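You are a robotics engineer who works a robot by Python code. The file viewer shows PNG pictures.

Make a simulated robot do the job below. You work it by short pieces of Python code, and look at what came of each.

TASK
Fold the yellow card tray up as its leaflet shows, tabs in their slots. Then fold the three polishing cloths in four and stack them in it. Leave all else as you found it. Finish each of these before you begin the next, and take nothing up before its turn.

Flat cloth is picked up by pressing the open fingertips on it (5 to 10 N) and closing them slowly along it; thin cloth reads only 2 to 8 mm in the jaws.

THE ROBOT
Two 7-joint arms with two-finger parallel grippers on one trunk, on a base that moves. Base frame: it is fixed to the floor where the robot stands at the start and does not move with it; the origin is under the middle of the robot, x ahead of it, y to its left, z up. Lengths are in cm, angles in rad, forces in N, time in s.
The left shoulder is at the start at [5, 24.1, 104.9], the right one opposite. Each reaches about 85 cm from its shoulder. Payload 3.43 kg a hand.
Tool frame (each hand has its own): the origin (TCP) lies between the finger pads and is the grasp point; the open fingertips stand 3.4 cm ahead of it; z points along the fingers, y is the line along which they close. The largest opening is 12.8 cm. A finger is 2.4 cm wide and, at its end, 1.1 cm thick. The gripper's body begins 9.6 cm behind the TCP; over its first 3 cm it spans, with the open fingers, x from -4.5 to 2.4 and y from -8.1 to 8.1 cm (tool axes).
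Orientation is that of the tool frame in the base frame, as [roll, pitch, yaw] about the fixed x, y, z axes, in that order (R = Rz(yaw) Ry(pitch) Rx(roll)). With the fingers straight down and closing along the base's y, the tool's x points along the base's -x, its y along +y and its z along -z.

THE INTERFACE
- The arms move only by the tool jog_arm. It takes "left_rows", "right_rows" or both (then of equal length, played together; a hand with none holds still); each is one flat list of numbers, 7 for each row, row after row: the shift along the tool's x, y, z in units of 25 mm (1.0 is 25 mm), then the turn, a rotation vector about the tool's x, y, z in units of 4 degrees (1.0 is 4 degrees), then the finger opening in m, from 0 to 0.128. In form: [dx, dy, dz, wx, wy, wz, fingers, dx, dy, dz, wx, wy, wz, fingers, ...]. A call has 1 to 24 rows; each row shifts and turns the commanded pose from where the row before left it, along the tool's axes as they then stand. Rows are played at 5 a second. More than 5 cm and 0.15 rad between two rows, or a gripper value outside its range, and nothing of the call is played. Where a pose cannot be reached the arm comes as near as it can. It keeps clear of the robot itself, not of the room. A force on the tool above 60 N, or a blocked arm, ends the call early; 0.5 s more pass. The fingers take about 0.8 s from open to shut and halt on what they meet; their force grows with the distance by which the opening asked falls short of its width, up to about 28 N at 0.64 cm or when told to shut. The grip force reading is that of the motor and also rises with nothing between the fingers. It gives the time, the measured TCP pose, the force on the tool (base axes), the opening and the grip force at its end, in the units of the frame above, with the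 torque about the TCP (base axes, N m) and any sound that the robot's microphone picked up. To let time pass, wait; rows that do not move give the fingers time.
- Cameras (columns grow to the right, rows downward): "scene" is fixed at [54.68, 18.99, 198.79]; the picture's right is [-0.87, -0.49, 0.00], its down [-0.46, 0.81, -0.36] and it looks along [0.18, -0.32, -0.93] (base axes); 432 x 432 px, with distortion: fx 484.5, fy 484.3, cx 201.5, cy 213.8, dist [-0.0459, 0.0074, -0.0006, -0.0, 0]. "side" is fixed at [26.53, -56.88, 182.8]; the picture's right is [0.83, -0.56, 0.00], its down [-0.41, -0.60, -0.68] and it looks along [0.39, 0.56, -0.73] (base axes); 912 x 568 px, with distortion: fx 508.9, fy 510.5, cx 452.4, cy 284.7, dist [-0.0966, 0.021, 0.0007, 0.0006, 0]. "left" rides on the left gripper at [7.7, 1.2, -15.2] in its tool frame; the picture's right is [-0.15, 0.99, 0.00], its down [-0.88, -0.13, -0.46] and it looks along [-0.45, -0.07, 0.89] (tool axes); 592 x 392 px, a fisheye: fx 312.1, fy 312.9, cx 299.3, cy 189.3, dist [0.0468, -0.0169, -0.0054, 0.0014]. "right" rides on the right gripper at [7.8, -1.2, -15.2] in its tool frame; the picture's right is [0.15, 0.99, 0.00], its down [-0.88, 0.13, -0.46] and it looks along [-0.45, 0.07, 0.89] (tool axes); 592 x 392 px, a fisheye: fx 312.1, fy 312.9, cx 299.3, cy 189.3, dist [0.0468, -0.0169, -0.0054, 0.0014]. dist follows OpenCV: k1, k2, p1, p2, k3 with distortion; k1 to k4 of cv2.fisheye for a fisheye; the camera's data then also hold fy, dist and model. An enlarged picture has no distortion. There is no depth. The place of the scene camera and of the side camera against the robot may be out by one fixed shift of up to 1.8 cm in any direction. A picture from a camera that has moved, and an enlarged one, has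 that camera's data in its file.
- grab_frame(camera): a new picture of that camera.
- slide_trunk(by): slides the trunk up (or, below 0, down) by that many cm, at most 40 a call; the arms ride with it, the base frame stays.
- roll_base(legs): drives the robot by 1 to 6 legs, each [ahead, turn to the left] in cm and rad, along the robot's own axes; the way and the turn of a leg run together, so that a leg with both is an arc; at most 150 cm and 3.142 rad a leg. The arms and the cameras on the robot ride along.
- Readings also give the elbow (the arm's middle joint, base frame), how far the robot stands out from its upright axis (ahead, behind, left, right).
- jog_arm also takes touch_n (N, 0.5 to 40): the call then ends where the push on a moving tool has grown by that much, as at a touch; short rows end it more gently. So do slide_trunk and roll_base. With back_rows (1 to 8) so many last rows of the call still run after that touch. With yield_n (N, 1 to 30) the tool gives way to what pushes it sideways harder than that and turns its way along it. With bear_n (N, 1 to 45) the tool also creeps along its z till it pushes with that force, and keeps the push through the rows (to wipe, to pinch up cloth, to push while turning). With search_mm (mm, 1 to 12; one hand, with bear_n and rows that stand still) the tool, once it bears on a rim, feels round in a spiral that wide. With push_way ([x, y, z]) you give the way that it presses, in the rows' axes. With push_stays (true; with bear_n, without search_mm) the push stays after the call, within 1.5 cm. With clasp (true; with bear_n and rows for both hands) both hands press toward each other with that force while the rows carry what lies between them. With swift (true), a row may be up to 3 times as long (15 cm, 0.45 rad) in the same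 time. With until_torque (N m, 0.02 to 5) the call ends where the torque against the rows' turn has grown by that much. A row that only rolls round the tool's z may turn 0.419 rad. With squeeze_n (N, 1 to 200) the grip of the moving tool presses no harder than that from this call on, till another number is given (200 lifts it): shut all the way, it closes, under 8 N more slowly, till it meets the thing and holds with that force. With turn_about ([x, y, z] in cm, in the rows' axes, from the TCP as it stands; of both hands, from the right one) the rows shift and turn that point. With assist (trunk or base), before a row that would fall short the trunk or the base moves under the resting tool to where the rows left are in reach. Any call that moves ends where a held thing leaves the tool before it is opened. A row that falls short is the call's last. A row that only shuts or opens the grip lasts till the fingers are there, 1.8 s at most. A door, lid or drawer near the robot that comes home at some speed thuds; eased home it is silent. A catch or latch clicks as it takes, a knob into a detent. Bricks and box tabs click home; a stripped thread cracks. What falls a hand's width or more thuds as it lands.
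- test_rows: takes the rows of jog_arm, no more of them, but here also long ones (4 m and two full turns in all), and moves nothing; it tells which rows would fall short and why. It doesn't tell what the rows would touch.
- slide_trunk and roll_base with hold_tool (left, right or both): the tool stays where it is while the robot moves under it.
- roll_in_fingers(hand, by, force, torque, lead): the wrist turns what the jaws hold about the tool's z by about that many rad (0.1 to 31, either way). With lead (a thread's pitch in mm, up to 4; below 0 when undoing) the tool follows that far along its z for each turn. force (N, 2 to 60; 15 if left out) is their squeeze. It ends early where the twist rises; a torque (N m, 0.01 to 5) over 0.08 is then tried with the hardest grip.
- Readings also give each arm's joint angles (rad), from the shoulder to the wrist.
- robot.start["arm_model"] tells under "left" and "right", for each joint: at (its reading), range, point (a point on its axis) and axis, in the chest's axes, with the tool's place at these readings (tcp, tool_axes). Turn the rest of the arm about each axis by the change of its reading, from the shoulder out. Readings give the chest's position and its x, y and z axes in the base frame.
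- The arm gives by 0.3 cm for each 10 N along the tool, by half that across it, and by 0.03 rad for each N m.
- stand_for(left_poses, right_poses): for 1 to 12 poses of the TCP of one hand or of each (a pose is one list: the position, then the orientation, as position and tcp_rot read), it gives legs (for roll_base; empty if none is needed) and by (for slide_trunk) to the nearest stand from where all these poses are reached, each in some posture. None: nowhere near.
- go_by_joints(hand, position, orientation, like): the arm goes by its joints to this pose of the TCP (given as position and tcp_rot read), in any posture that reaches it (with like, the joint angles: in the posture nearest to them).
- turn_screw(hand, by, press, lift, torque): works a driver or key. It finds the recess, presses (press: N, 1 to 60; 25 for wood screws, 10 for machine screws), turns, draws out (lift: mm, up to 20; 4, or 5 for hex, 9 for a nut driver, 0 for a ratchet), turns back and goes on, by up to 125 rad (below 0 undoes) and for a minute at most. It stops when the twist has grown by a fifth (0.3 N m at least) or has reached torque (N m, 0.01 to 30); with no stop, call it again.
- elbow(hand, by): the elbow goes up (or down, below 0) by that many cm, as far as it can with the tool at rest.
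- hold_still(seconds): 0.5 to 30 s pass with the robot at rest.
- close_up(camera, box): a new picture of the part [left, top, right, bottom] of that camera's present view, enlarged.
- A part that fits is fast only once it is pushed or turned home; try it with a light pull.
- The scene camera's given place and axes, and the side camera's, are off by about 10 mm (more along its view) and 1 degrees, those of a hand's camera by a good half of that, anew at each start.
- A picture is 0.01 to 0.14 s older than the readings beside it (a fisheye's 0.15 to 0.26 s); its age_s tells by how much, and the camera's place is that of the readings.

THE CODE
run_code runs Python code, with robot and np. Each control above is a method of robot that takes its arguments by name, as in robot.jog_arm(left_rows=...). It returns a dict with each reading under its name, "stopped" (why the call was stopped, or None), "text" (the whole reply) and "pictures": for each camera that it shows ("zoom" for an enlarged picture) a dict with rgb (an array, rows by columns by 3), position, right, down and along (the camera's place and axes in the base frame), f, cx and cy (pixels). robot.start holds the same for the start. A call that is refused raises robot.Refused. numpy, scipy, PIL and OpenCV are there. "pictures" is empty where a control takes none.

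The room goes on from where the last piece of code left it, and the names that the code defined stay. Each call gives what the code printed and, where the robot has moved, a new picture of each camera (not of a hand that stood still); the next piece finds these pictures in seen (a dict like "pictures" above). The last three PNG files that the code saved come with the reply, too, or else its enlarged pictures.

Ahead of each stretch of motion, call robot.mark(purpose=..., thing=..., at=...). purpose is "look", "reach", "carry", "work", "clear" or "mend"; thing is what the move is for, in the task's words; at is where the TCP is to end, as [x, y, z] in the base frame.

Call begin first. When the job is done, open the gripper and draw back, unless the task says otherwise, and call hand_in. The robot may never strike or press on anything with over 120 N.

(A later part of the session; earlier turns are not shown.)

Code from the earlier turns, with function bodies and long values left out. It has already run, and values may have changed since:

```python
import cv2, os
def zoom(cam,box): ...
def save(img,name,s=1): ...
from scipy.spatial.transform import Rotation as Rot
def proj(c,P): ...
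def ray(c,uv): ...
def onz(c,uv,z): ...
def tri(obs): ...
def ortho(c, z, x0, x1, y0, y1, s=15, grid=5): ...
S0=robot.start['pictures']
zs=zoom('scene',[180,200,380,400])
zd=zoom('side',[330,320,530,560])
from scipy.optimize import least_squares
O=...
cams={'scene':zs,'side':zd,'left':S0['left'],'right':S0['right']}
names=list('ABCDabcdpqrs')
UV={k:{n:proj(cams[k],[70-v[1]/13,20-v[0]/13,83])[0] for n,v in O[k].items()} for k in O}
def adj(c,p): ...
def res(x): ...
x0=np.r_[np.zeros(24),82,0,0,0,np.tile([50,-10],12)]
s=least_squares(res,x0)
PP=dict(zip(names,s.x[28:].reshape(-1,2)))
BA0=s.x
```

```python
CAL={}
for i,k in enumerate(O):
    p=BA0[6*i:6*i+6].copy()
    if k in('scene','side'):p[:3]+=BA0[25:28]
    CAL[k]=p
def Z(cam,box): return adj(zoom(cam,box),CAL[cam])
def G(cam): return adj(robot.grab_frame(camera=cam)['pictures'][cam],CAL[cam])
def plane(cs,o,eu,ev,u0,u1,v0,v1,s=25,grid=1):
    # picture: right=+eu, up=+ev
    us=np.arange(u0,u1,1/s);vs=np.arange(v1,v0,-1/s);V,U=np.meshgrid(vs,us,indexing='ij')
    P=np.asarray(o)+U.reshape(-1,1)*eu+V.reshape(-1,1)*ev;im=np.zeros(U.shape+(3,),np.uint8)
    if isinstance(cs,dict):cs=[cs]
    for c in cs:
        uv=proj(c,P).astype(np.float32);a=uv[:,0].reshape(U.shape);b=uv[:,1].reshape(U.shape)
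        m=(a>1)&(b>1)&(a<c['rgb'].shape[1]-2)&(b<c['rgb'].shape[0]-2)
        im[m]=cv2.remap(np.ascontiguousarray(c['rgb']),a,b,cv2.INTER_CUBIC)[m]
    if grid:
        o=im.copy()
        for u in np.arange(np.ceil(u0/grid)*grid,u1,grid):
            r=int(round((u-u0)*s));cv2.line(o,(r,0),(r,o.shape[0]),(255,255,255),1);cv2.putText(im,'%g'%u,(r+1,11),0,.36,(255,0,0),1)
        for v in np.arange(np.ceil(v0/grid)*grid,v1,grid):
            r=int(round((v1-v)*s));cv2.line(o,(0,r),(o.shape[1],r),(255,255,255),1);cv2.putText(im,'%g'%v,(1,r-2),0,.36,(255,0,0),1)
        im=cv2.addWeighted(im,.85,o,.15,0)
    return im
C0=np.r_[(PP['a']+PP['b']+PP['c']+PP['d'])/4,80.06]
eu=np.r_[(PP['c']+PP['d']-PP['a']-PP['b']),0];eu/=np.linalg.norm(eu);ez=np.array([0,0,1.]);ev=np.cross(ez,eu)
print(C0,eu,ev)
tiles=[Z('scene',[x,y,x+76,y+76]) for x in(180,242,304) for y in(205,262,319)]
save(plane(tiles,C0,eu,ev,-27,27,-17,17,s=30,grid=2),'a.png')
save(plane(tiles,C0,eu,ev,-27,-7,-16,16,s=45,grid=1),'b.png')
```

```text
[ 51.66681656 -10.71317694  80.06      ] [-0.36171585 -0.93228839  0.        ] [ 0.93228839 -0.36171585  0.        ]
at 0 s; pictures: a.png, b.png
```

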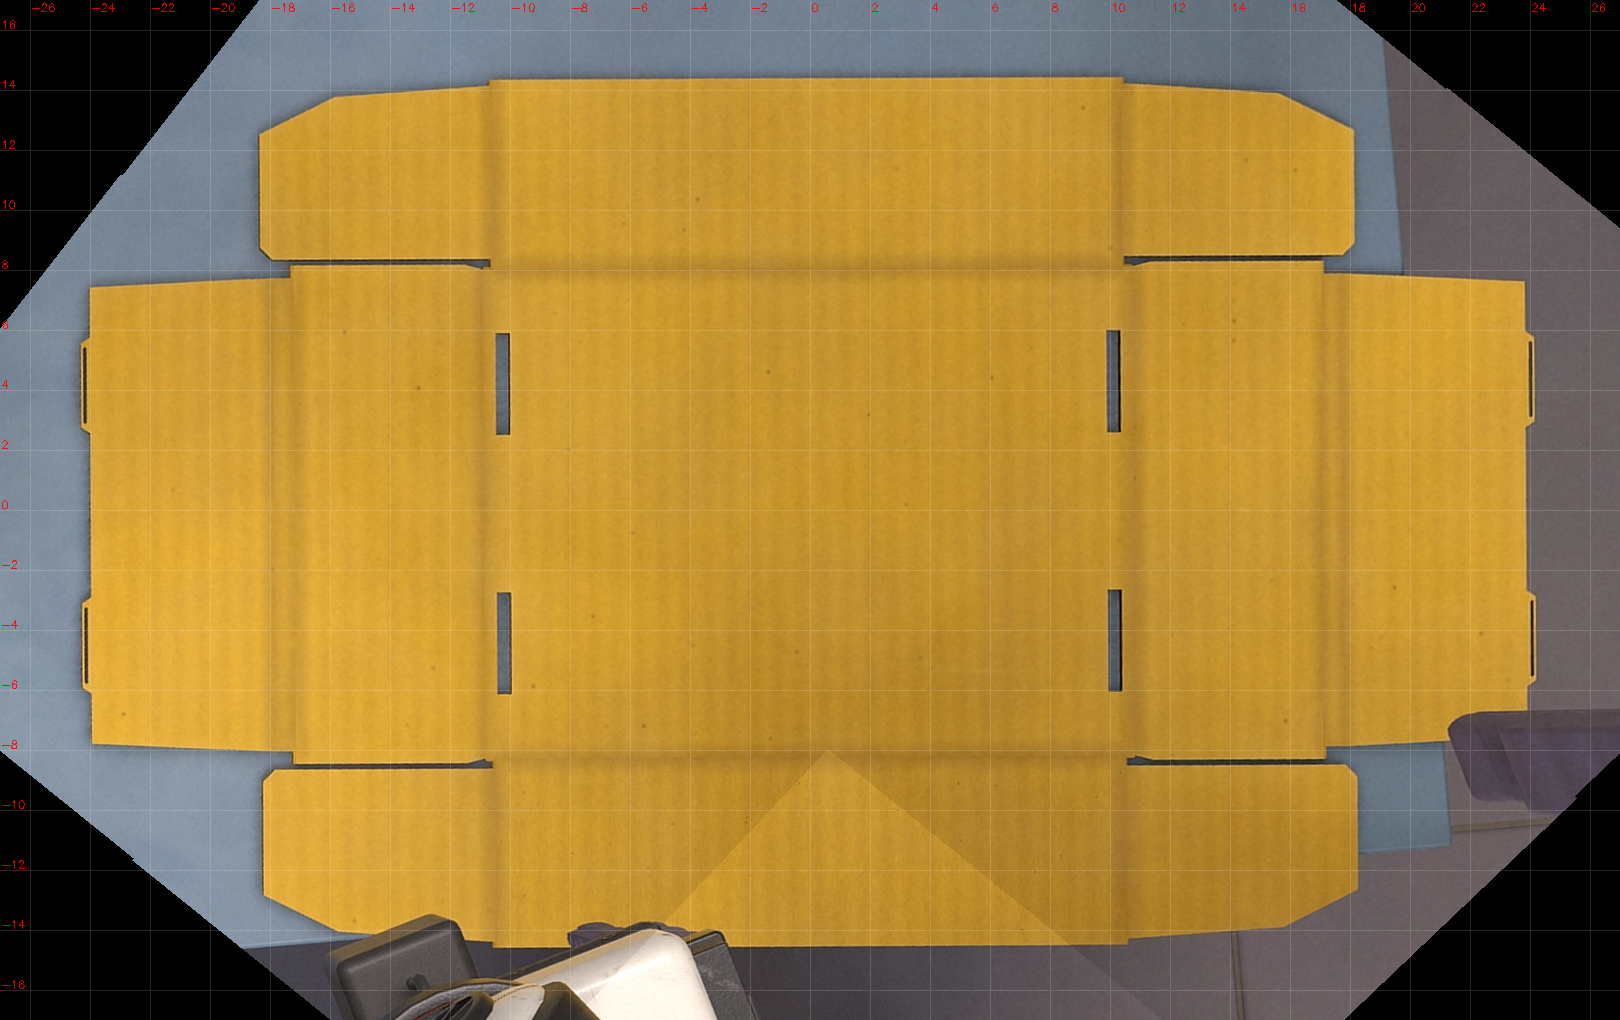

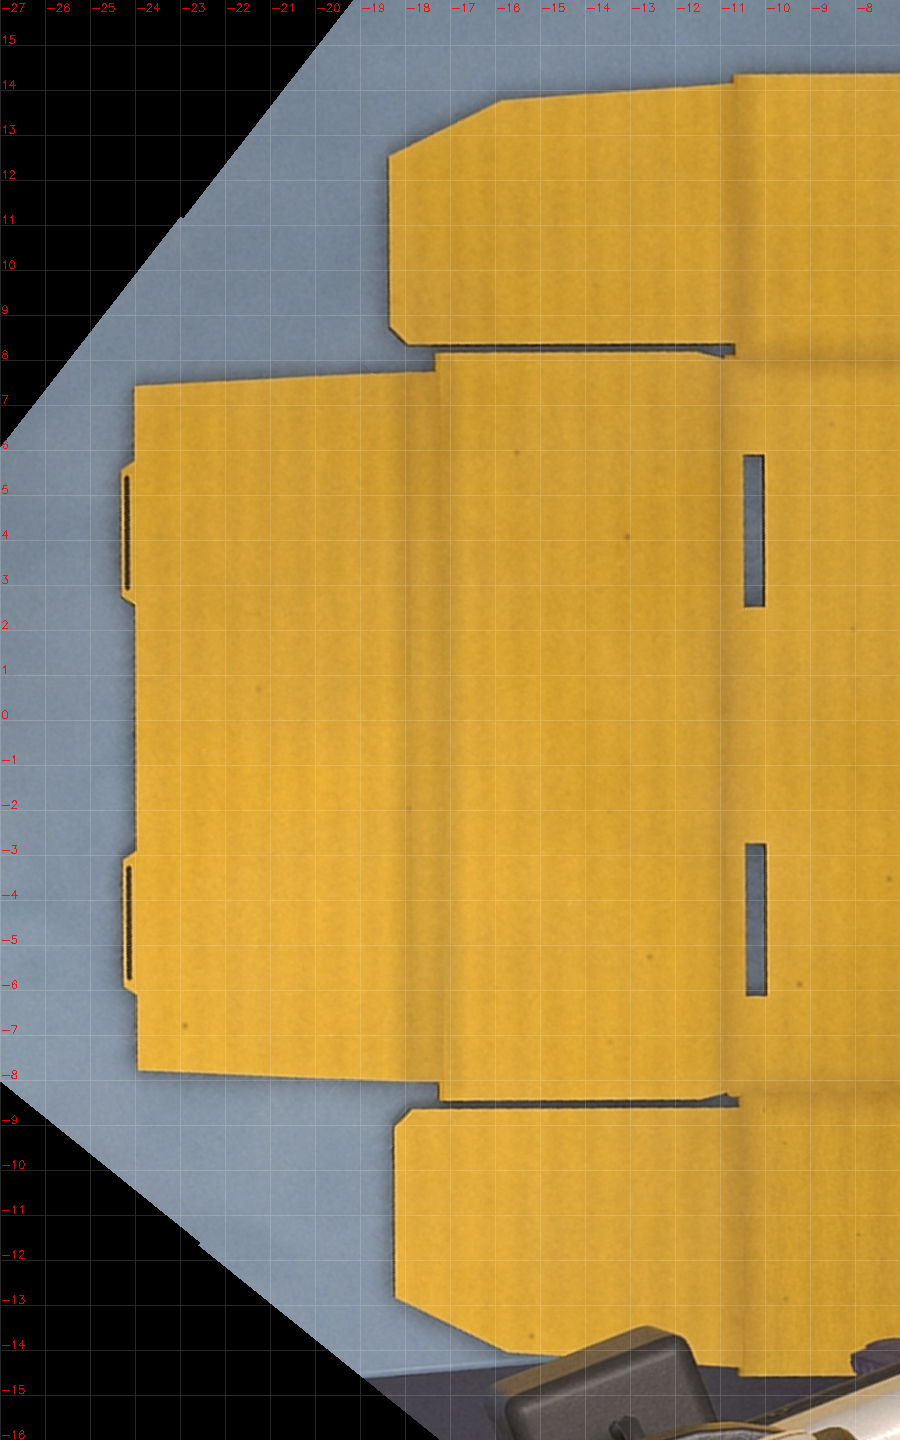

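```python
sc=adj(S0['scene'],CAL['scene']);sd=adj(S0['side'],CAL['side']);cl=adj(S0['left'],CAL['left']);cr=adj(S0['right'],CAL['right'])
print('table',onz(sd,[[659,453],[388,541],[499,194],[326,226]],79.9).round(1))
print('shelf',tri([(sc,[54,276]),(sd,[493,156])]),tri([(sc,[248,107]),(sd,[595,312])]))
print('knee',tri([(sc,[372,373]),(sd,[270,497])]))
print('bin',tri([(cl,[463,44]),(sd,[296,365])]))
print('wall base',onz(sc,[[263,173],[353,97],[415,143]],0).round(1))
save(zoom('side',[0,200,400,568]),'a.png',1.4)
save(zoom('left',[60,120,260,300]),'b.png',1.6)
save(zoom('side',[300,240,380,380]),'c.png',1.4)
```

```text
table [[ 90.8 -43.7  79.9]
 [ 33.5 -26.5  79.9]
 [117.1  47.6  79.9]
 [ 62.3  64.4  79.9]]
shelf (array([ 86.5104427 ,  15.49939299, 122.75504833]), [0.13, 0.13]) (array([ 73.69410079, -28.01307056, 123.28250127]), [0.24, 0.24])
knee (array([20.28442244, -5.12999105, 75.8971468 ]), [3.23, 3.23])
bin (array([38.08842642, 51.29030237, 39.81612222]), [0.36, 0.36])
wall base [[  81.5  -77.5    0. ]
 [  62.2 -136.     0. ]
 [  26.5 -126.9    0. ]]
at 0 s; pictures: a.png, b.png, c.png
```

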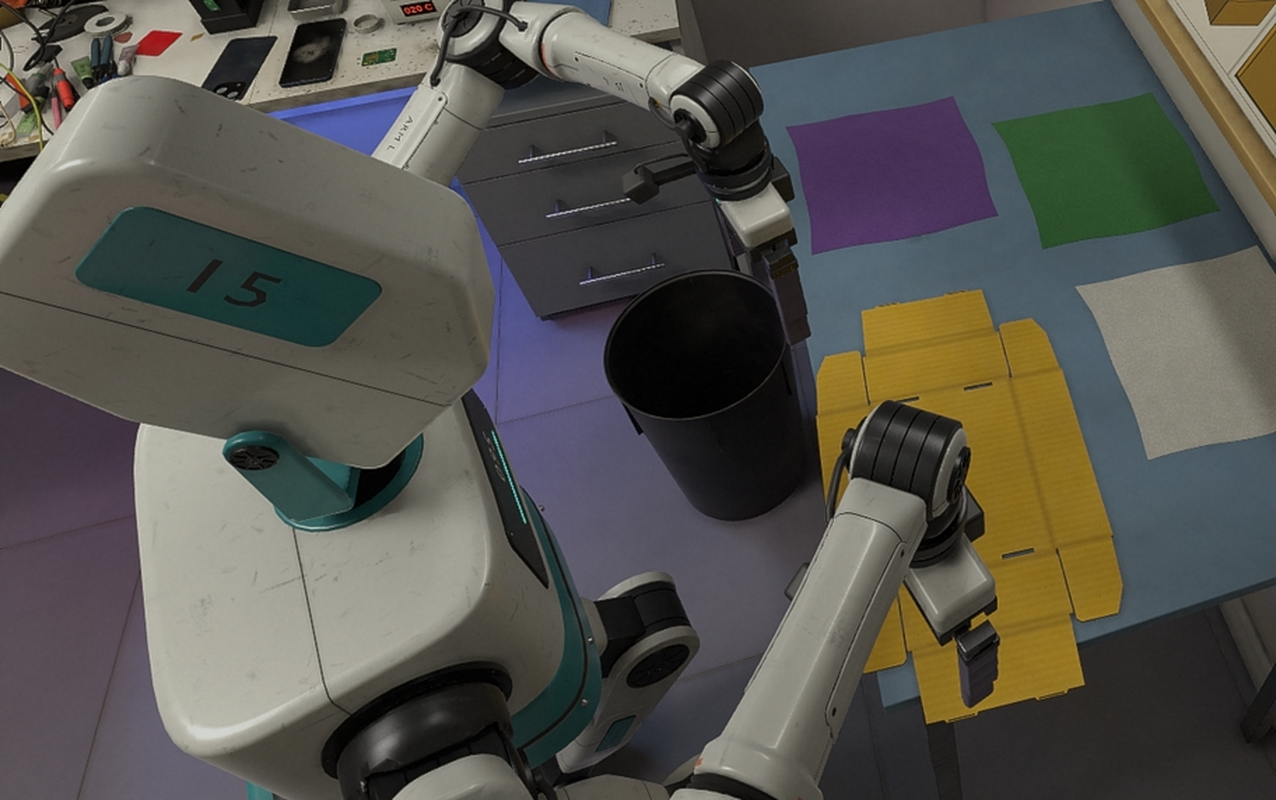

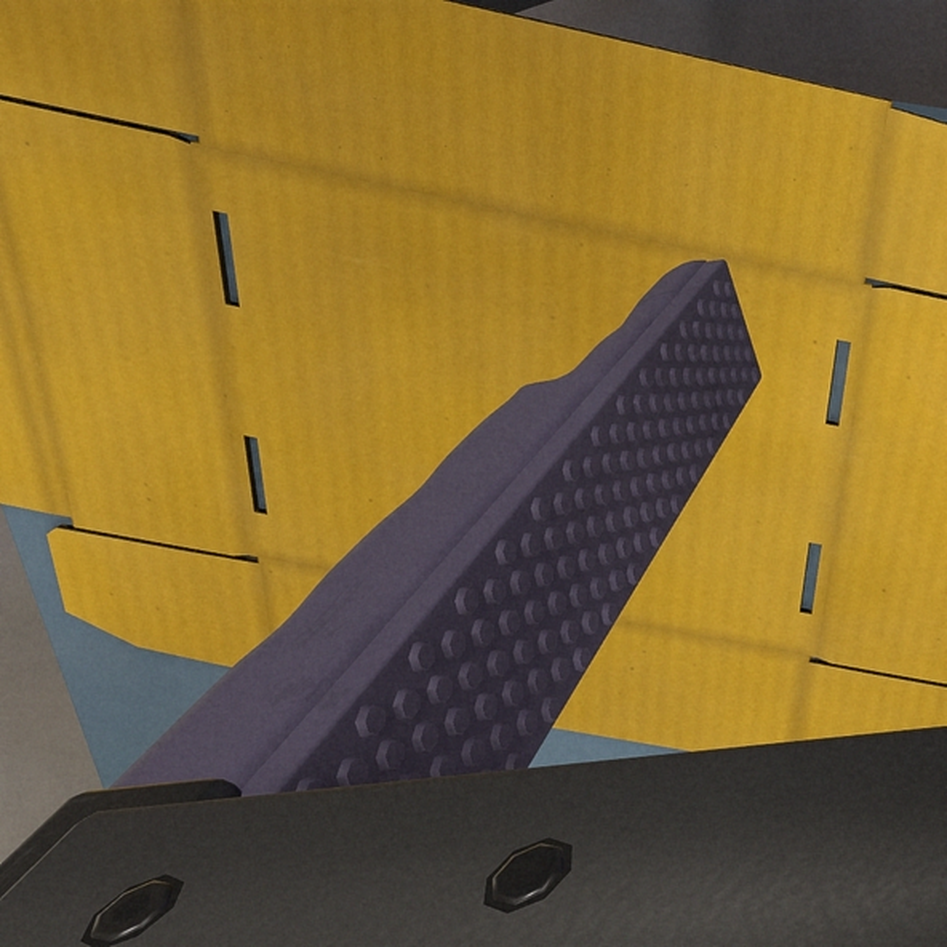

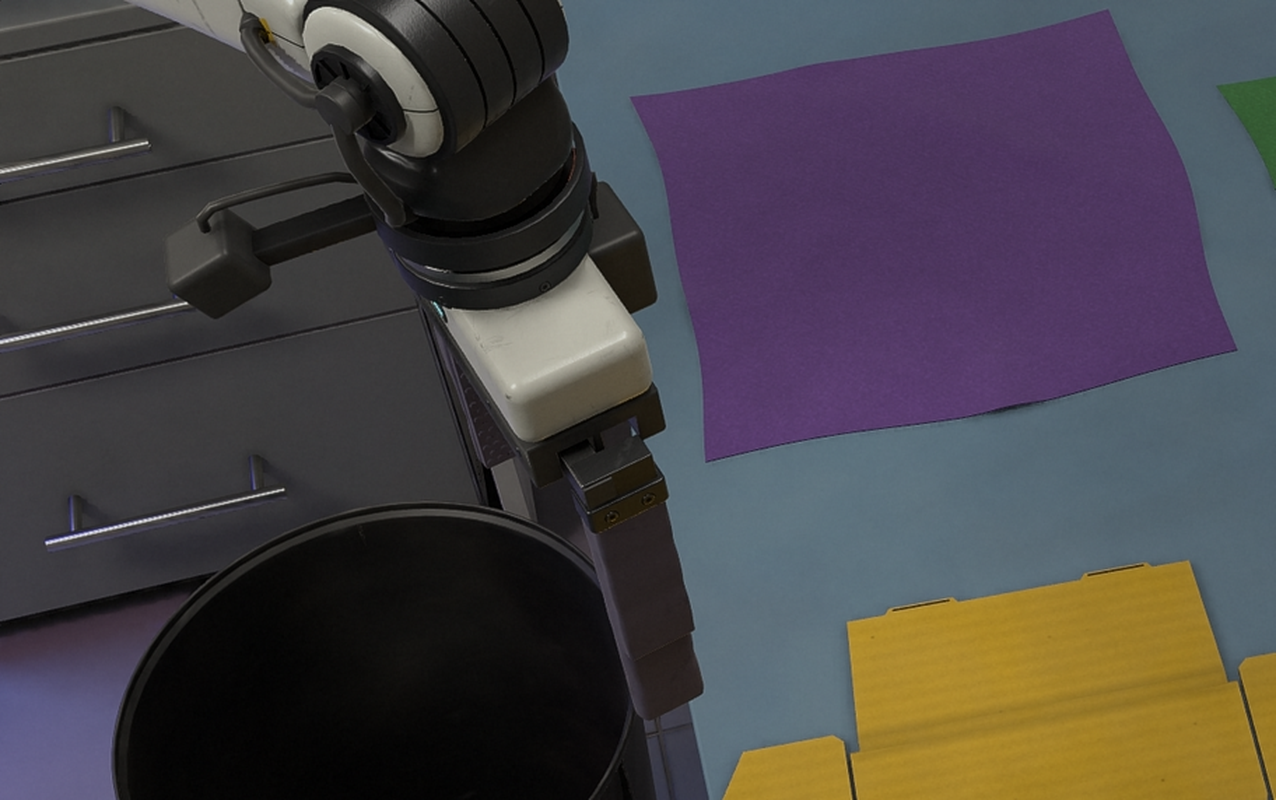

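```python
print('knee',tri([(sc,[389,382]),(sd,[277,511])]),tri([(sc,[389,382]),(sd,[277,511]),(cr,[452,8])]))
print('base bit',onz(cr,[[378,5]],0),onz(cr,[[378,5]],15),onz(cl,[[175,1]],50))
print('legs',onz(cl,[[205,70],[439,108]],0).round(1))
save(np.hstack([ortho(sd,0,-40,80,-60,80,s=5,grid=10),ortho(cl,0,-40,80,-60,80,s=5,grid=10)]),'a.png')
save(np.hstack([ortho(sc,0,-40,80,-60,80,s=5,grid=10),ortho(cr,0,-40,80,-60,80,s=5,grid=10)]),'b.png')
save(zoom('right',[330,0,520,90]),'c.png',1.6)
```

```text
knee (array([17.55092327, -6.36211915, 72.64034044]), [0.57, 0.57]) (array([18.76932899, -6.42457332, 71.48155462]), [0.99, 1.97, 2.85])
base bit [[13.07908457 -1.68466359  0.        ]] [[15.42796828 -5.17519065 15.        ]] [[ 21.8223737  -12.15732473  50.        ]]
legs [[ 39.4 -24.6   0. ]
 [ 64.9  61.6   0. ]]
at 0 s; pictures: a.png, b.png, c.png
```

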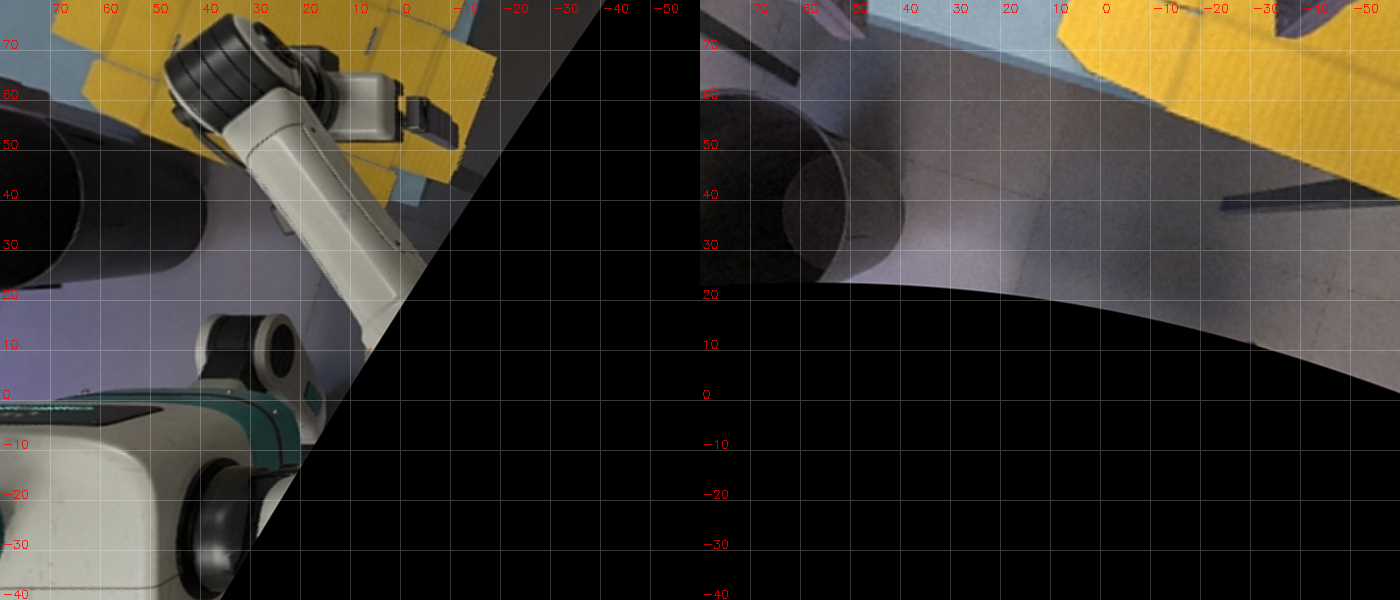

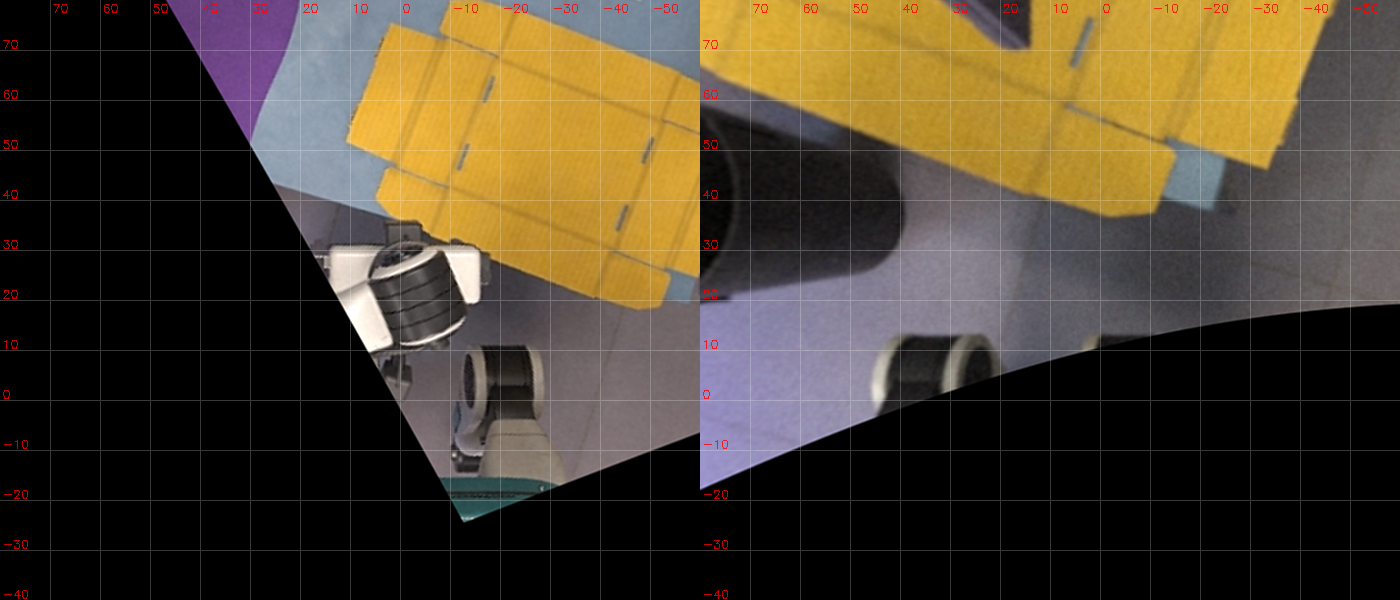

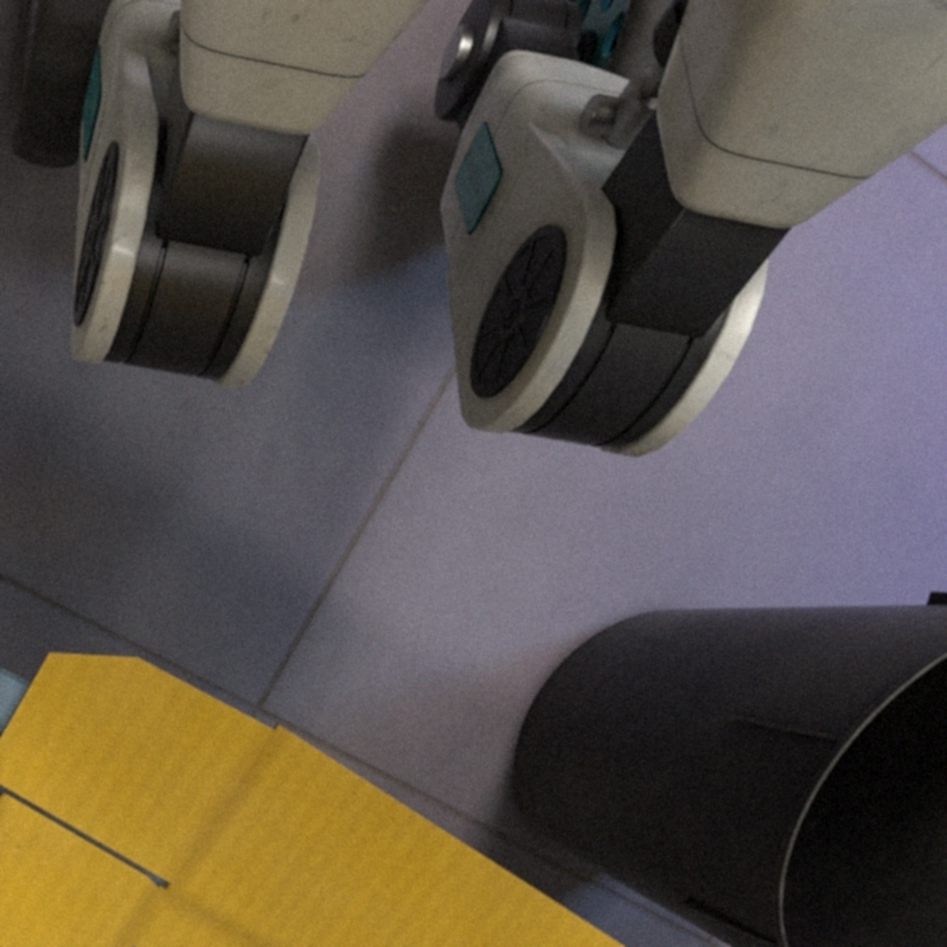

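```python
AM=robot.start['arm_model'];print(np.array(AM['left']['tool_axes']))
def rv(v): return Rot.from_rotvec(np.asarray(v,float)).as_matrix()
def Rz(a): return rv([0,0,a])
D=np.pi/180
def fk(h,q):
    m=AM[h];R=np.eye(3);t=np.zeros(3);pts=[];axs=[]
    for i in range(7):
        a=np.array(m['axis'][i]);a=a/np.linalg.norm(a);p=np.array(m['point'][i]);pts.append(R@p+t);axs.append(R@a)
        Ri=rv(a*(q[i]-m['at'][i]));t=R@(p-Ri@p)+t;R=R@Ri
    return R@np.array(m['tcp'])+t,R@np.array(m['tool_axes']).T,np.array(pts),np.array(axs)
def ik(h,p,R,q0,it=60):
    q=np.array(q0,float);rg=np.array(AM[h]['range']);mid=rg.mean(1);hw=(rg[:,1]-rg[:,0])/2
    for k in range(it):
        pp,RR,pts,ax=fk(h,q);e=np.r_[(p-pp)/30,Rot.from_matrix(R@RR.T).as_rotvec()]
        J=np.vstack([np.cross(ax,pp-pts).T/30,ax.T]);Ji=J.T@np.linalg.inv(J@J.T+1e-3*np.eye(6))
        g=-((q-mid)/hw)**5*.15 if k<it-10 else np.zeros(7)
        dq=Ji@e+(np.eye(7)-Ji@J)@g;dq*=min(1,.3/(np.abs(dq).max()+1e-9));q=np.clip(q+dq,rg[:,0],rg[:,1])
    return q,np.linalg.norm(e[:3])*30+np.linalg.norm(e[3:])*30,np.minimum(q-rg[:,0],rg[:,1]-q).min(),pts
DOWN=np.array([[-1,0,0],[0,1,0],[0,0,-1.]])
# box frame: u right, v away, w up
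class Fr:
    def __init__(s,o,a): s.o=np.array(o,float);s.a=a;s.M=Rz(a)
    def P(s,*p): return s.o+s.M@np.array(p if len(p)==3 else p[0],float)
    def R(s,R): return s.M@R
    def inv(s,P): return (np.asarray(P)-s.o)@s.M
F0=Fr(C0,np.arctan2(eu[1],eu[0]));F1=Fr(F0.P(12,0,0),F0.a)
def ori(xaz,tu=0,tv=0):
    # tool x azimuth (deg) in the frame; wrist leans to +u by tu, then to +v by tv
    x=np.array([np.cos(xaz*D),np.sin(xaz*D),0]);z=np.array([0,0,-1.]);R=np.c_[x,np.cross(z,x),z]
    return rv([-tv*D,0,0])@rv([0,tu*D,0])@R
keys={'right':[((9,-9.5,4),ori(180,10,-22)),((9,-1,8),ori(180,10,-22)),((10,9.5,4),ori(180,10,22)),((10,1,7),ori(180,10,0)),((17,11,5),ori(180,5,0)),((17,-11,5),ori(180,5,0)),((20,0,4),ori(270,25,0)),((8,0,8),ori(270,10,0)),((10.5,0,4),ori(270,0,0))],
'left':[((-21,0,3.4),ori(270)),((-9,0,3.4),ori(270)),((-25,0,5),ori(270,-25)),((-15,0,4),ori(270))]}
def evalstand(x,y,hd,zc,verbose=False):
    ch=Fr([x,y,zc],hd);out=[]
    for h in keys:
        q=AM[h]['at']
        for p,R in keys[h]:
            q,e,mg,pts=ik(h,ch.inv(F1.P(p)),ch.M.T@F1.R(R),q)
            if verbose:print(h,p,q.round(2),round(e,2),round(mg,2),'wrist',pts[5].round(0),'elbow',pts[3].round(0))
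            out.append(mg if e<.3 else -e)
    return np.round(out,2)
for st in [(10.2,-2.1,-.4,105),(14,-2,-.3,105),(14,-1.5,-.2,105),(14,-2,-.3,112),(16,-1.6,-.2,112)]:
    print(st,evalstand(*st))
evalstand(14,-2,-.3,105,True)
```

```text
[[-1.     -0.0012 -0.0014]
 [-0.0012  1.     -0.002 ]
 [ 0.0014 -0.002  -1.    ]]
(10.2, -2.1, -0.4, 105) [-2.684e+01  8.000e-02 -1.988e+01  4.000e-02 -1.460e+00  1.500e-01
  2.900e-01  2.000e-02 -9.300e-01  5.200e-01  5.700e-01  5.200e-01
  5.300e-01]
(14, -2, -0.3, 105) [-25.53   0.    -1.57   0.23   0.17  -4.16   0.41   0.22   0.14   0.52
   0.6    0.47   0.57]
(14, -1.5, -0.2, 105) [-34.84  -5.76   0.08   0.3    0.3   -8.79   0.37   0.28   0.27   0.57
   0.5    0.57   0.58]
(14, -2, -0.3, 112) [-22.5   -0.74  -7.77   0.19   0.13  -4.5    0.34   0.17   0.09   0.53
   0.63   0.48   0.61]
(16, -1.6, -0.2, 112) [-56.93 -12.82   0.07   0.21   0.31 -14.33   0.34   0.18   0.2    0.57
   0.48   0.51   0.63]
right (9, -9.5, 4) [-0.42  2.16  0.51  2.51 -1.86  0.94  0.23] 25.53 0.0 wrist [ 27. -25.   4.] elbow [ 14. -49.  16.]
right (9, -1, 8) [-0.57  2.25  0.71  2.51 -1.62  0.91 -0.04] 0.0 0.0 wrist [ 27. -22.   5.] elbow [ 17. -47.  17.]
right (10, 9.5, 4) [-1.15  2.57  0.87  1.36 -0.72  1.43 -0.96] 1.57 0.0 wrist [ 55. -26.   1.] elbow [ 30. -40.  10.]
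right (10, 1, 7) [-0.71  2.33  0.72  2.13 -1.05  1.03 -0.56] 0.0 0.23 wrist [ 38. -23.   5.] elbow [ 21. -46.  16.]
right (17, 11, 5) [-0.85  2.4   0.66  1.72 -1.01  1.12 -0.89] 0.0 0.17 wrist [ 47. -29.   4.] elbow [ 24. -44.  14.]
right (17, -11, 5) [-0.25  2.03  0.32  2.51 -1.25  1.14 -0.43] 4.16 0.0 wrist [ 27. -28.   4.] elbow [ 10. -52.  13.]
right (20, 0, 4) [-0.48  1.8   0.38  2.09 -1.07  1.12 -2.59] 0.0 0.41 wrist [ 36. -39.   0.] elbow [ 10. -54.   6.]
right (8, 0, 8) [-0.74  2.35  0.82  2.15 -1.05  1.06 -2.05] 0.0 0.22 wrist [ 37. -21.   6.] elbow [ 21. -45.  16.]
right (10.5, 0, 4) [-0.83  2.42  0.8   2.16 -1.21  1.11 -1.94] 0.0 0.14 wrist [ 37. -20.   3.] elbow [ 24. -43.  15.]
left (-21, 0, 3.4) [ 1.79  0.62 -1.75  2.   -1.43  1.45 -1.86] 0.0 0.52 wrist [39. 12.  2.] elbow [31. 41.  5.]
left (-9, 0, 3.4) [ 1.8   0.23 -1.74  1.79 -1.38  1.41 -1.69] 0.0 0.6 wrist [38. -0.  2.] elbow [35. 29.  6.]
left (-25, 0, 5) [ 1.5   1.04 -1.43  2.04 -1.31  1.3  -2.23] 0.0 0.47 wrist [40. 26.  1.] elbow [22. 50. -1.]
left (-15, 0, 4) [ 1.8   0.43 -1.73  1.91 -1.4   1.44 -1.76] 0.0 0.57 wrist [39.  6.  3.] elbow [33. 35.  6.]
at 0 s; pictures: none, as the robot has not moved
```

```python
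from scipy.spatial.transform import Slerp
ST=dict(robot.start);GR={'left':.128,'right':.128}
def upd(r):
    for k,v in r.items():
        if k not in('pictures',):ST[k]=v
    return r
def pose(h): return np.array(ST[h+'_position'],float),Rot.from_euler('xyz',ST[h+'_tcp_rot']).as_matrix()
def torows(p,R,seq):
    rows=[]
    for p2,R2,g in seq:
        rows+=list(R.T@(p2-p)/2.5)+list(Rot.from_matrix(R.T@R2).as_rotvec()/(4*D))+[float(np.clip(g,0,.128))];p,R=p2,R2
    return [float(x) for x in rows]
def emu(st,h,seq):
    # test poses (base frame) as if the robot stood at st
    ch=Fr([st[0],st[1],0],st[2]);now=Fr(list(ST['chest position'][:2])+[0],np.arctan2(ST['chest axes'][0][1],ST['chest axes'][0][0]))
    s=[(now.P(ch.inv(p)),now.M@ch.M.T@R,g) for p,R,g in seq]
    return robot.test_rows(**{h+'_rows':torows(*pose(h),s)})
for st in [(10.2,-2.1,-.4),(12,-1.5,-.25),(10,-1,-.2),(9,-.5,-.1)]:
    r=emu(st,'right',[(F1.P(p),F1.R(R),.1) for p,R in keys['right']]);print(st,r['text'])
print(r.keys())
```

```text
(10.2, -2.1, -0.4) right hand would fall short: row 1, 3, 4 (row 1: joint 4 at its end (1 is at the shoulder); short by 3.9 cm and 0.244 rad; another posture of the arm reaches the last pose; with assist the robot looks for a place from which the rows are in reach)
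(12, -1.5, -0.25) right hand would fall short: row 1, 2, 6 (row 1: joint 4 at its end (1 is at the shoulder); short by 7.2 cm and 0.541 rad; another posture of the arm reaches the last pose; with assist the robot looks for a place from which the rows are in reach)
(10, -1, -0.2) right hand would fall short: row 1, 2 (row 1: joint 4 at its end (1 is at the shoulder); short by 6.4 cm and 0.524 rad; another posture of the arm reaches the last pose; with assist the robot looks for a place from which the rows are in reach)
(9, -0.5, -0.1) right hand would fall short: row 1, 2, 6 (row 1: joint 4 at its end (1 is at the shoulder); short by 6.9 cm and 0.593 rad; another posture of the arm reaches the last pose; with assist the robot looks for a place from which the rows are in reach)
dict_keys(['stopped', 'text', 'right hand would fall short', 'pictures'])
at 0 s; pictures: scene, side
```

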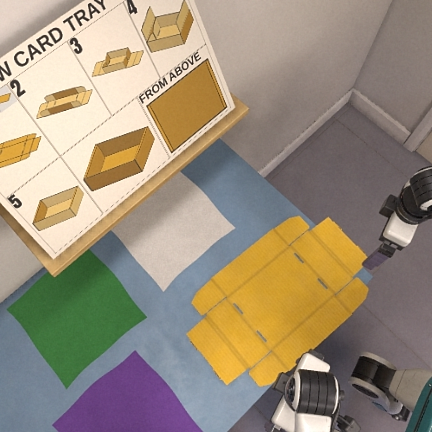

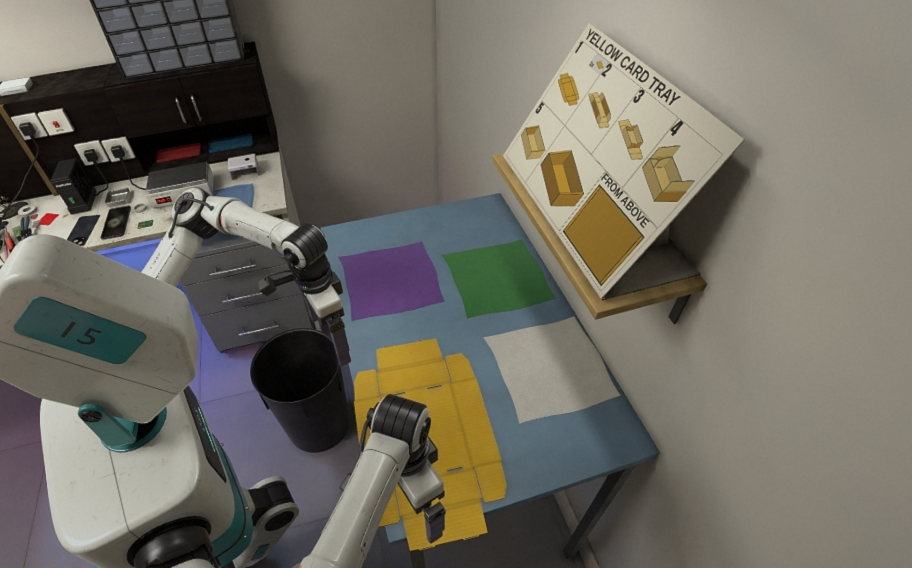

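```python
for q4 in (.035,.3,.6,1,1.5,2,2.3,2.513):
    q=list(AM['right']['at']);q[3]=q4;_,_,pts,_=fk('right',q);print(q4,np.linalg.norm(pts[5]-pts[1]).round(1))
def wr(st,h,p,R):
    ch=Fr([st[0],st[1],st[3]],st[2]);w=ch.inv(p-R[:,2]*23.6)-[5,24.1 if h=='left' else -24.1,0];return w
for st in [(0,0,0,105),(4,0,0,105),(4,0,-.1,105),(4,0,-.1,115),(4,0,-.1,122),(6,0,-.2,122),(6,0,-.2,90)]:
    print(st,[round(np.linalg.norm(wr(st,h,F1.P(p),F1.R(R)))) for h in keys for p,R in keys[h]])
```

```text
0.035 61.1
0.3 60.9
0.6 59.5
1 55.5
1.5 47.4
2 36.3
2.3 28.6
2.513 22.7
(0, 0, 0, 105) [21, 30, 57, 40, 50, 28, 41, 40, 39, 57, 59, 57, 58]
(4, 0, 0, 105) [17, 26, 53, 36, 46, 24, 38, 36, 35, 53, 56, 53, 54]
(4, 0, -0.1, 105) [19, 28, 55, 39, 48, 26, 39, 38, 38, 51, 54, 50, 52]
(4, 0, -0.1, 115) [21, 28, 56, 38, 49, 27, 40, 38, 38, 51, 54, 51, 52]
(4, 0, -0.1, 122) [25, 30, 58, 40, 50, 29, 43, 39, 40, 53, 56, 53, 54]
(6, 0, -0.2, 122) [26, 31, 58, 40, 50, 30, 43, 39, 41, 49, 52, 48, 50]
(6, 0, -0.2, 90) [25, 34, 58, 44, 52, 32, 42, 43, 42, 50, 53, 49, 51]
at 0 s; pictures: none, as the robot has not moved
```

```python
def fing(F,pt,R,side,g,depth=0,thick=0):
    # TCP such that the pad point of finger `side` (+1/-1 along tool y), `depth` behind the tip, lies at pt (frame F)
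    Rw=F.R(R);return F.P(pt)-Rw@np.array([0,side*(g*50+thick),3.4-depth]),Rw,g
Rn=ori(180,12,-20);Rf=ori(180,12,20)
print(Rn[:,1],Rf[:,1])
seqR=[fing(F0,(9,-14.45,0),Rn,-1,.128,1.5),fing(F0,(9,-5.5,4.2),Rn,-1,.128),fing(F1,(10,14.45,5),Rf,1,.128,1.5),fing(F1,(10,14.45,0),Rf,1,.128,1.5),fing(F1,(10,5.5,4.2),ori(180,12,0),1,.06),
(F1.P(17,11,5),F1.R(ori(180,12,0)),0),(F1.P(17,-11,5),F1.R(ori(180,12,0)),0)]+[(F1.P(p),F1.R(R),.1) for p,R in keys['right'][6:]]
seqL=[(F0.P(-9,0,3.4),F0.R(ori(270)),.1),(F1.P(-9,0,3.4),F1.R(ori(270)),.1)]
for st in [(5,-.3,-.12),(6,-.6,-.2)]:
    print(st,emu(st,'right',seqR)['text'],emu(st,'left',seqL)['text'])
    print([round(np.linalg.norm(wr(st+(105,),'right',p,R))) for p,R,g in seqR],[round(np.linalg.norm(wr(st+(105,),'left',p,R))) for p,R,g in seqL])
```

```text
[1.19788533e-16 9.39692621e-01 3.42020143e-01] [ 1.19788533e-16  9.39692621e-01 -3.42020143e-01]
(5, -0.3, -0.12) every row is in reach every row is in reach
[25, 32, 54, 53, 39, 48, 26, 39, 37, 37] [49, 53]
(6, -0.6, -0.2) right hand would fall short: row 3, 4 (row 3: joint 1, 2 at its end (1 is at the shoulder); short by 0.3 cm and 0.017 rad; another posture of the arm reaches the last pose; with assist the robot looks for a place from which the rows are in reach) every row is in reach
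[26, 33, 55, 54, 40, 48, 27, 39, 38, 38] [46, 50]
at 0 s; pictures: scene, side
```

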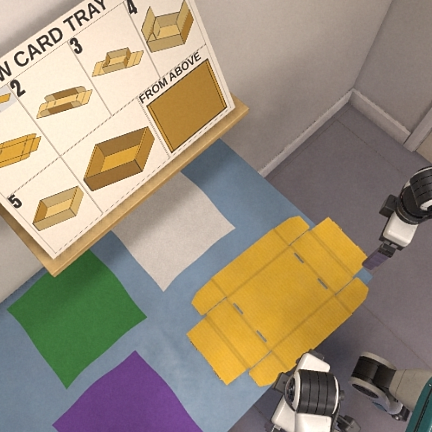

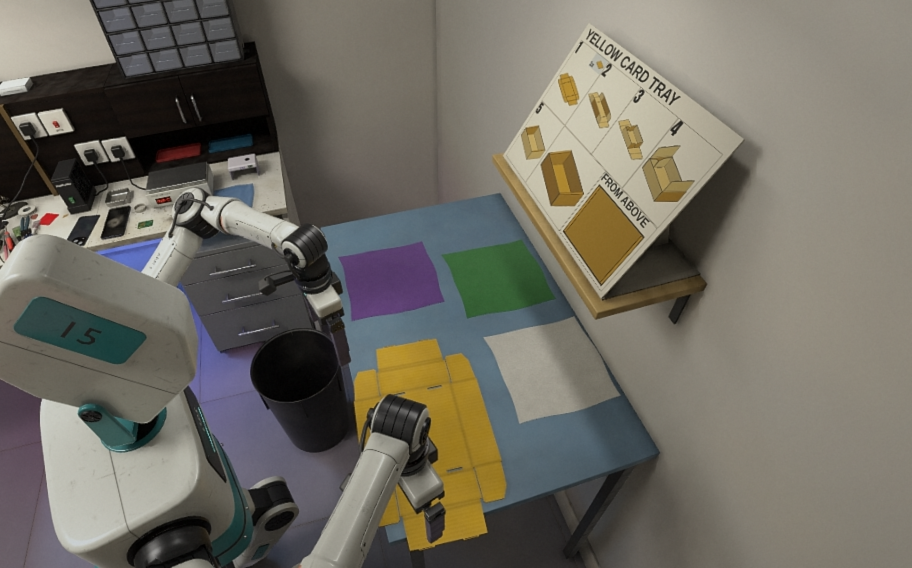

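```python
def ang(A,B): return np.linalg.norm(Rot.from_matrix(A.T@B).as_rotvec())
def gen(h,wps,v=3.5,w=.125,n=None,start=None,ease=True):
    p,R=pose(h) if start is None else start[:2];P=[(p,R,GR[h] if start is None else start[2])]+[tuple(x) for x in wps];T=[0]
    for a,b in zip(P,P[1:]):
        vv=b[3] if len(b)>3 else v
        T.append(T[-1]+max(np.linalg.norm(b[0]-a[0])/vv,ang(a[1],b[1])/w,abs(b[2]-a[2])/.03,1e-3))
    N=int(np.ceil(T[-1]+(1 if ease else 0)));N=max(N,n or 1)
    wt=np.ones(N)
    if ease and N>2:wt[0]=wt[-1]=.5
    ts=np.minimum(np.cumsum(wt)/wt.sum()*T[-1],T[-1]);sl=Slerp(T,Rot.from_matrix([x[1] for x in P]))
    return [(np.array([np.interp(t,T,[x[0][k] for x in P]) for k in range(3)]),sl(t).as_matrix(),float(np.interp(t,T,[x[2] for x in P]))) for t in ts]
def brief(r):
    print('t',r.get('time'),'stopped:',r['stopped'])
    for h in('left','right'):
        if h+'_position' in r: print(' ',h,r[h+'_position'],r[h+'_tcp_rot'],'F',r.get(h+'_force'),'gap',r.get(h+'_finger_gap'),r.get(h+'_finger_force'),'q',r.get(h+'_joint angles'))
    known=('left_','right_','time','trunk travel','robot x','stands out','chest')
    for l in r['text'].split('\n'):
        if not l.startswith(known):print('  >',l)
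def play(seqs,test=False,**kw):
    N=len(next(iter(seqs.values())));k=int(np.ceil(N/24));b=np.linspace(0,N,k+1).round().astype(int)
    if test:
        st=int(np.ceil(N/24));idx=list(range(N-1,-1,-st))[::-1]
        r=robot.test_rows(**{h+'_rows':torows(*pose(h),[s[i] for i in idx]) for h,s in seqs.items()});print(N,'rows:',r['text']);return r['text'].startswith('every')
    for i,j in zip(b,b[1:]):
        r=upd(robot.jog_arm(**{h+'_rows':torows(*pose(h),s[i:j]) for h,s in seqs.items()},**kw))
        for h,s in seqs.items():GR[h]=s[j-1][2]
        brief(r)
        if r['stopped']:break
    return r
def plan(left=None,right=None,v=3.5,w=.125,n=None,hold=0):
    W={h:x for h,x in(('left',left),('right',right)) if x};N=max(len(gen(h,x,v,w,n)) for h,x in W.items())
    s={h:gen(h,x,v,w,N) for h,x in W.items()}
    return {h:x+[x[-1]]*hold for h,x in s.items()}
def move(left=None,right=None,v=3.5,w=.125,n=None,hold=0,check=True,**kw):
    s=plan(left,right,v,w,n,hold)
    if check and not play(s,test=True): print('NOT MOVED');return None
    return play(s,**kw)
def mark(p,t,at): robot.mark(purpose=p,thing=t,at=[round(float(x),1) for x in at])
mark('reach','yellow card tray',F0.P(-9,0,6))
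brief(upd(robot.roll_base(legs=[[5,-.12]])));print(ST['chest position'],ST['chest axes'],ST['robot x, y, heading'])
r=move(left=[(F0.P(-9,0,3.4+2.5),F0.R(ori(270)),.1)],right=[fing(F0,(9,-15.8,4.5),Rn,-1,.128,1.5)])
print(F0.P(-9,0,5.9),fing(F0,(9,-15.8,4.5),Rn,-1,.128,1.5)[0],ang(pose('right')[1],F0.R(Rn)))
```

```text
t 1.6 stopped: None
  left [48.39, 5.6, 99.49] [-3.14, 0.002, 3.023] F [0.2, -1.6, 1.5] gap 12.81 0.0 q [2.086, 0.518, -1.655, 1.679, -1.108, 1.691, -1.97]
  right [40.4, -32.85, 101.15] [-3.142, 0.0, 3.021] F [0.3, 0.9, 0.2] gap 12.81 0.0 q [-0.367, 2.353, 0.653, 1.855, -0.841, 1.499, -2.484]
[4.76, -0.27, 104.93] [[0.9928, -0.12, -0.0001], [0.12, 0.9928, 0.0], [0.0001, 0.0, 1.0]] [4.63, -0.42, -0.122]
16 rows: every row is in reach
t 5.2 stopped: None
  left [54.95, -2.38, 85.99] [3.14, -0.002, 2.768] F [1.0, -0.1, 0.8] gap 9.99 0.0 q [1.803, 0.244, -1.758, 1.375, -1.325, 1.492, -2.293]
  right [38.56, -15.74, 88.53] [2.782, -0.192, 1.276] F [-2.4, 2.5, 0.4] gap 12.81 0.0 q [-0.663, 2.564, 0.922, 2.454, -1.566, 0.915, 0.401]
  > left joints allow a turn about the tool's z of: [0.698, -5.585]
  > right joints allow a turn about the tool's z of: [2.618, -3.316]
[54.92225917 -2.3225814  85.96      ] [ 38.55254319 -15.70239677  88.49532927] 0.006065006681787172
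at 5 s; pictures: scene, right, left, side
```

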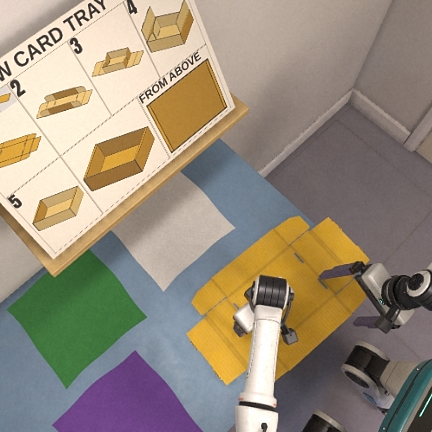

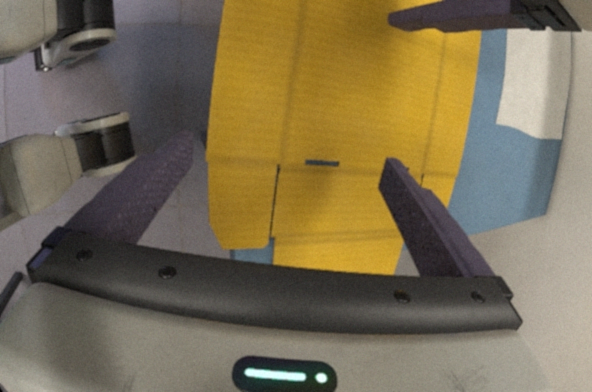

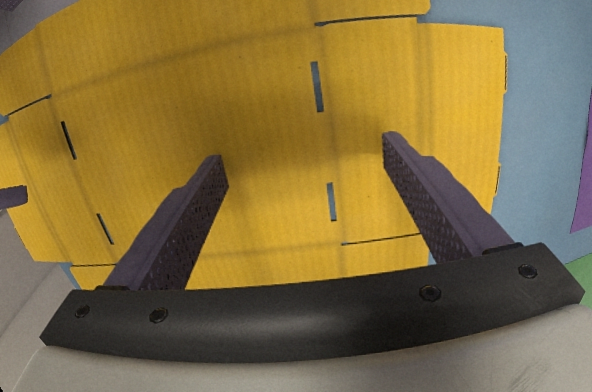

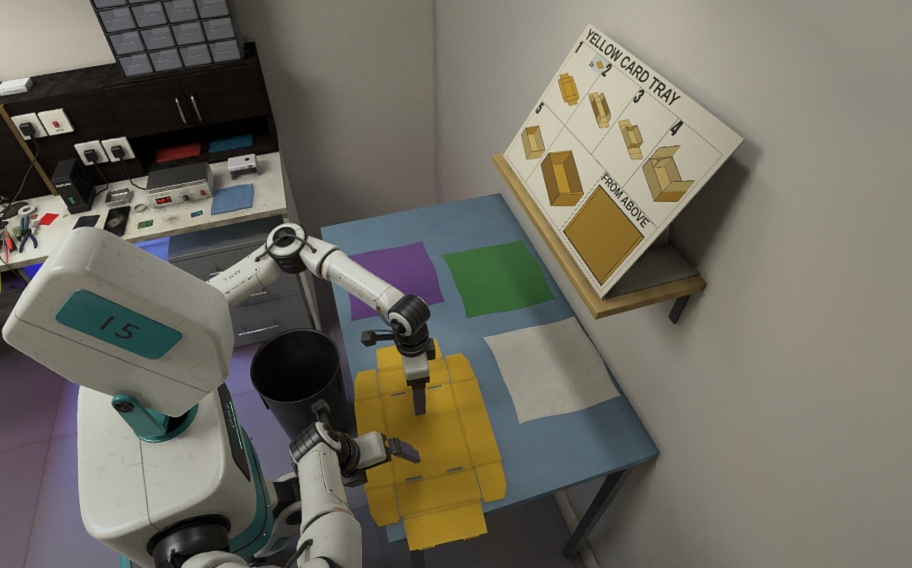

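```python
S1={k:dict(v) for k,v in seen.items()};PO1={h:pose(h) for h in('left','right')}
ST_=robot.start;PO0={h:(np.array(ST_[h+'_position']),Rot.from_euler('xyz',ST_[h+'_tcp_rot']).as_matrix()) for h in('left','right')}
save(np.vstack([plane(S1['left'],C0,eu,ev,-26,26,-16,16,s=22,grid=2),plane(S1['right'],C0,eu,ev,-26,26,-16,16,s=22,grid=2)]),'a.png')
zl=zoom('left',[170,90,430,230]);zr=zoom('right',[160,90,430,230])
def dots(c,P,col=(255,0,0),s=1):
    im=np.ascontiguousarray(c['rgb']).copy()
    if s!=1:im=cv2.resize(im,None,fx=s,fy=s,interpolation=cv2.INTER_CUBIC)
    for u,v in proj(c,P):
        if abs(u)<1e4 and abs(v)<1e4:cv2.circle(im,(int(round((u+.5)*s-.5)),int(round((v+.5)*s-.5))),2,col,-1)
    return im
def tips(h,po=None,g=None):
    p,R=po or pose(h);g=ST[h+'_finger_gap'] if g is None else g
    return np.array([p+R@[x,s*g/2,3.4] for s in(-1,1) for x in(-1.2,1.2)])
print(zl['rgb'].shape,zr['rgb'].shape)
save(np.hstack([dots(zl,tips('left'),s=1.3),dots(zr,tips('right'),s=1.3)]),'b.png')
z1=Z('side',[370,390,450,480]);z2=Z('scene',[305,250,385,340])
save(np.hstack([dots(z1,np.r_[tips('left'),tips('right')])[:560],dots(z2,np.r_[tips('left'),tips('right')],s=1.4)[:560]]),'c.png')
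```

```text
(592, 592, 3) (592, 592, 3)
at 5 s; pictures: a.png, b.png, c.png
```

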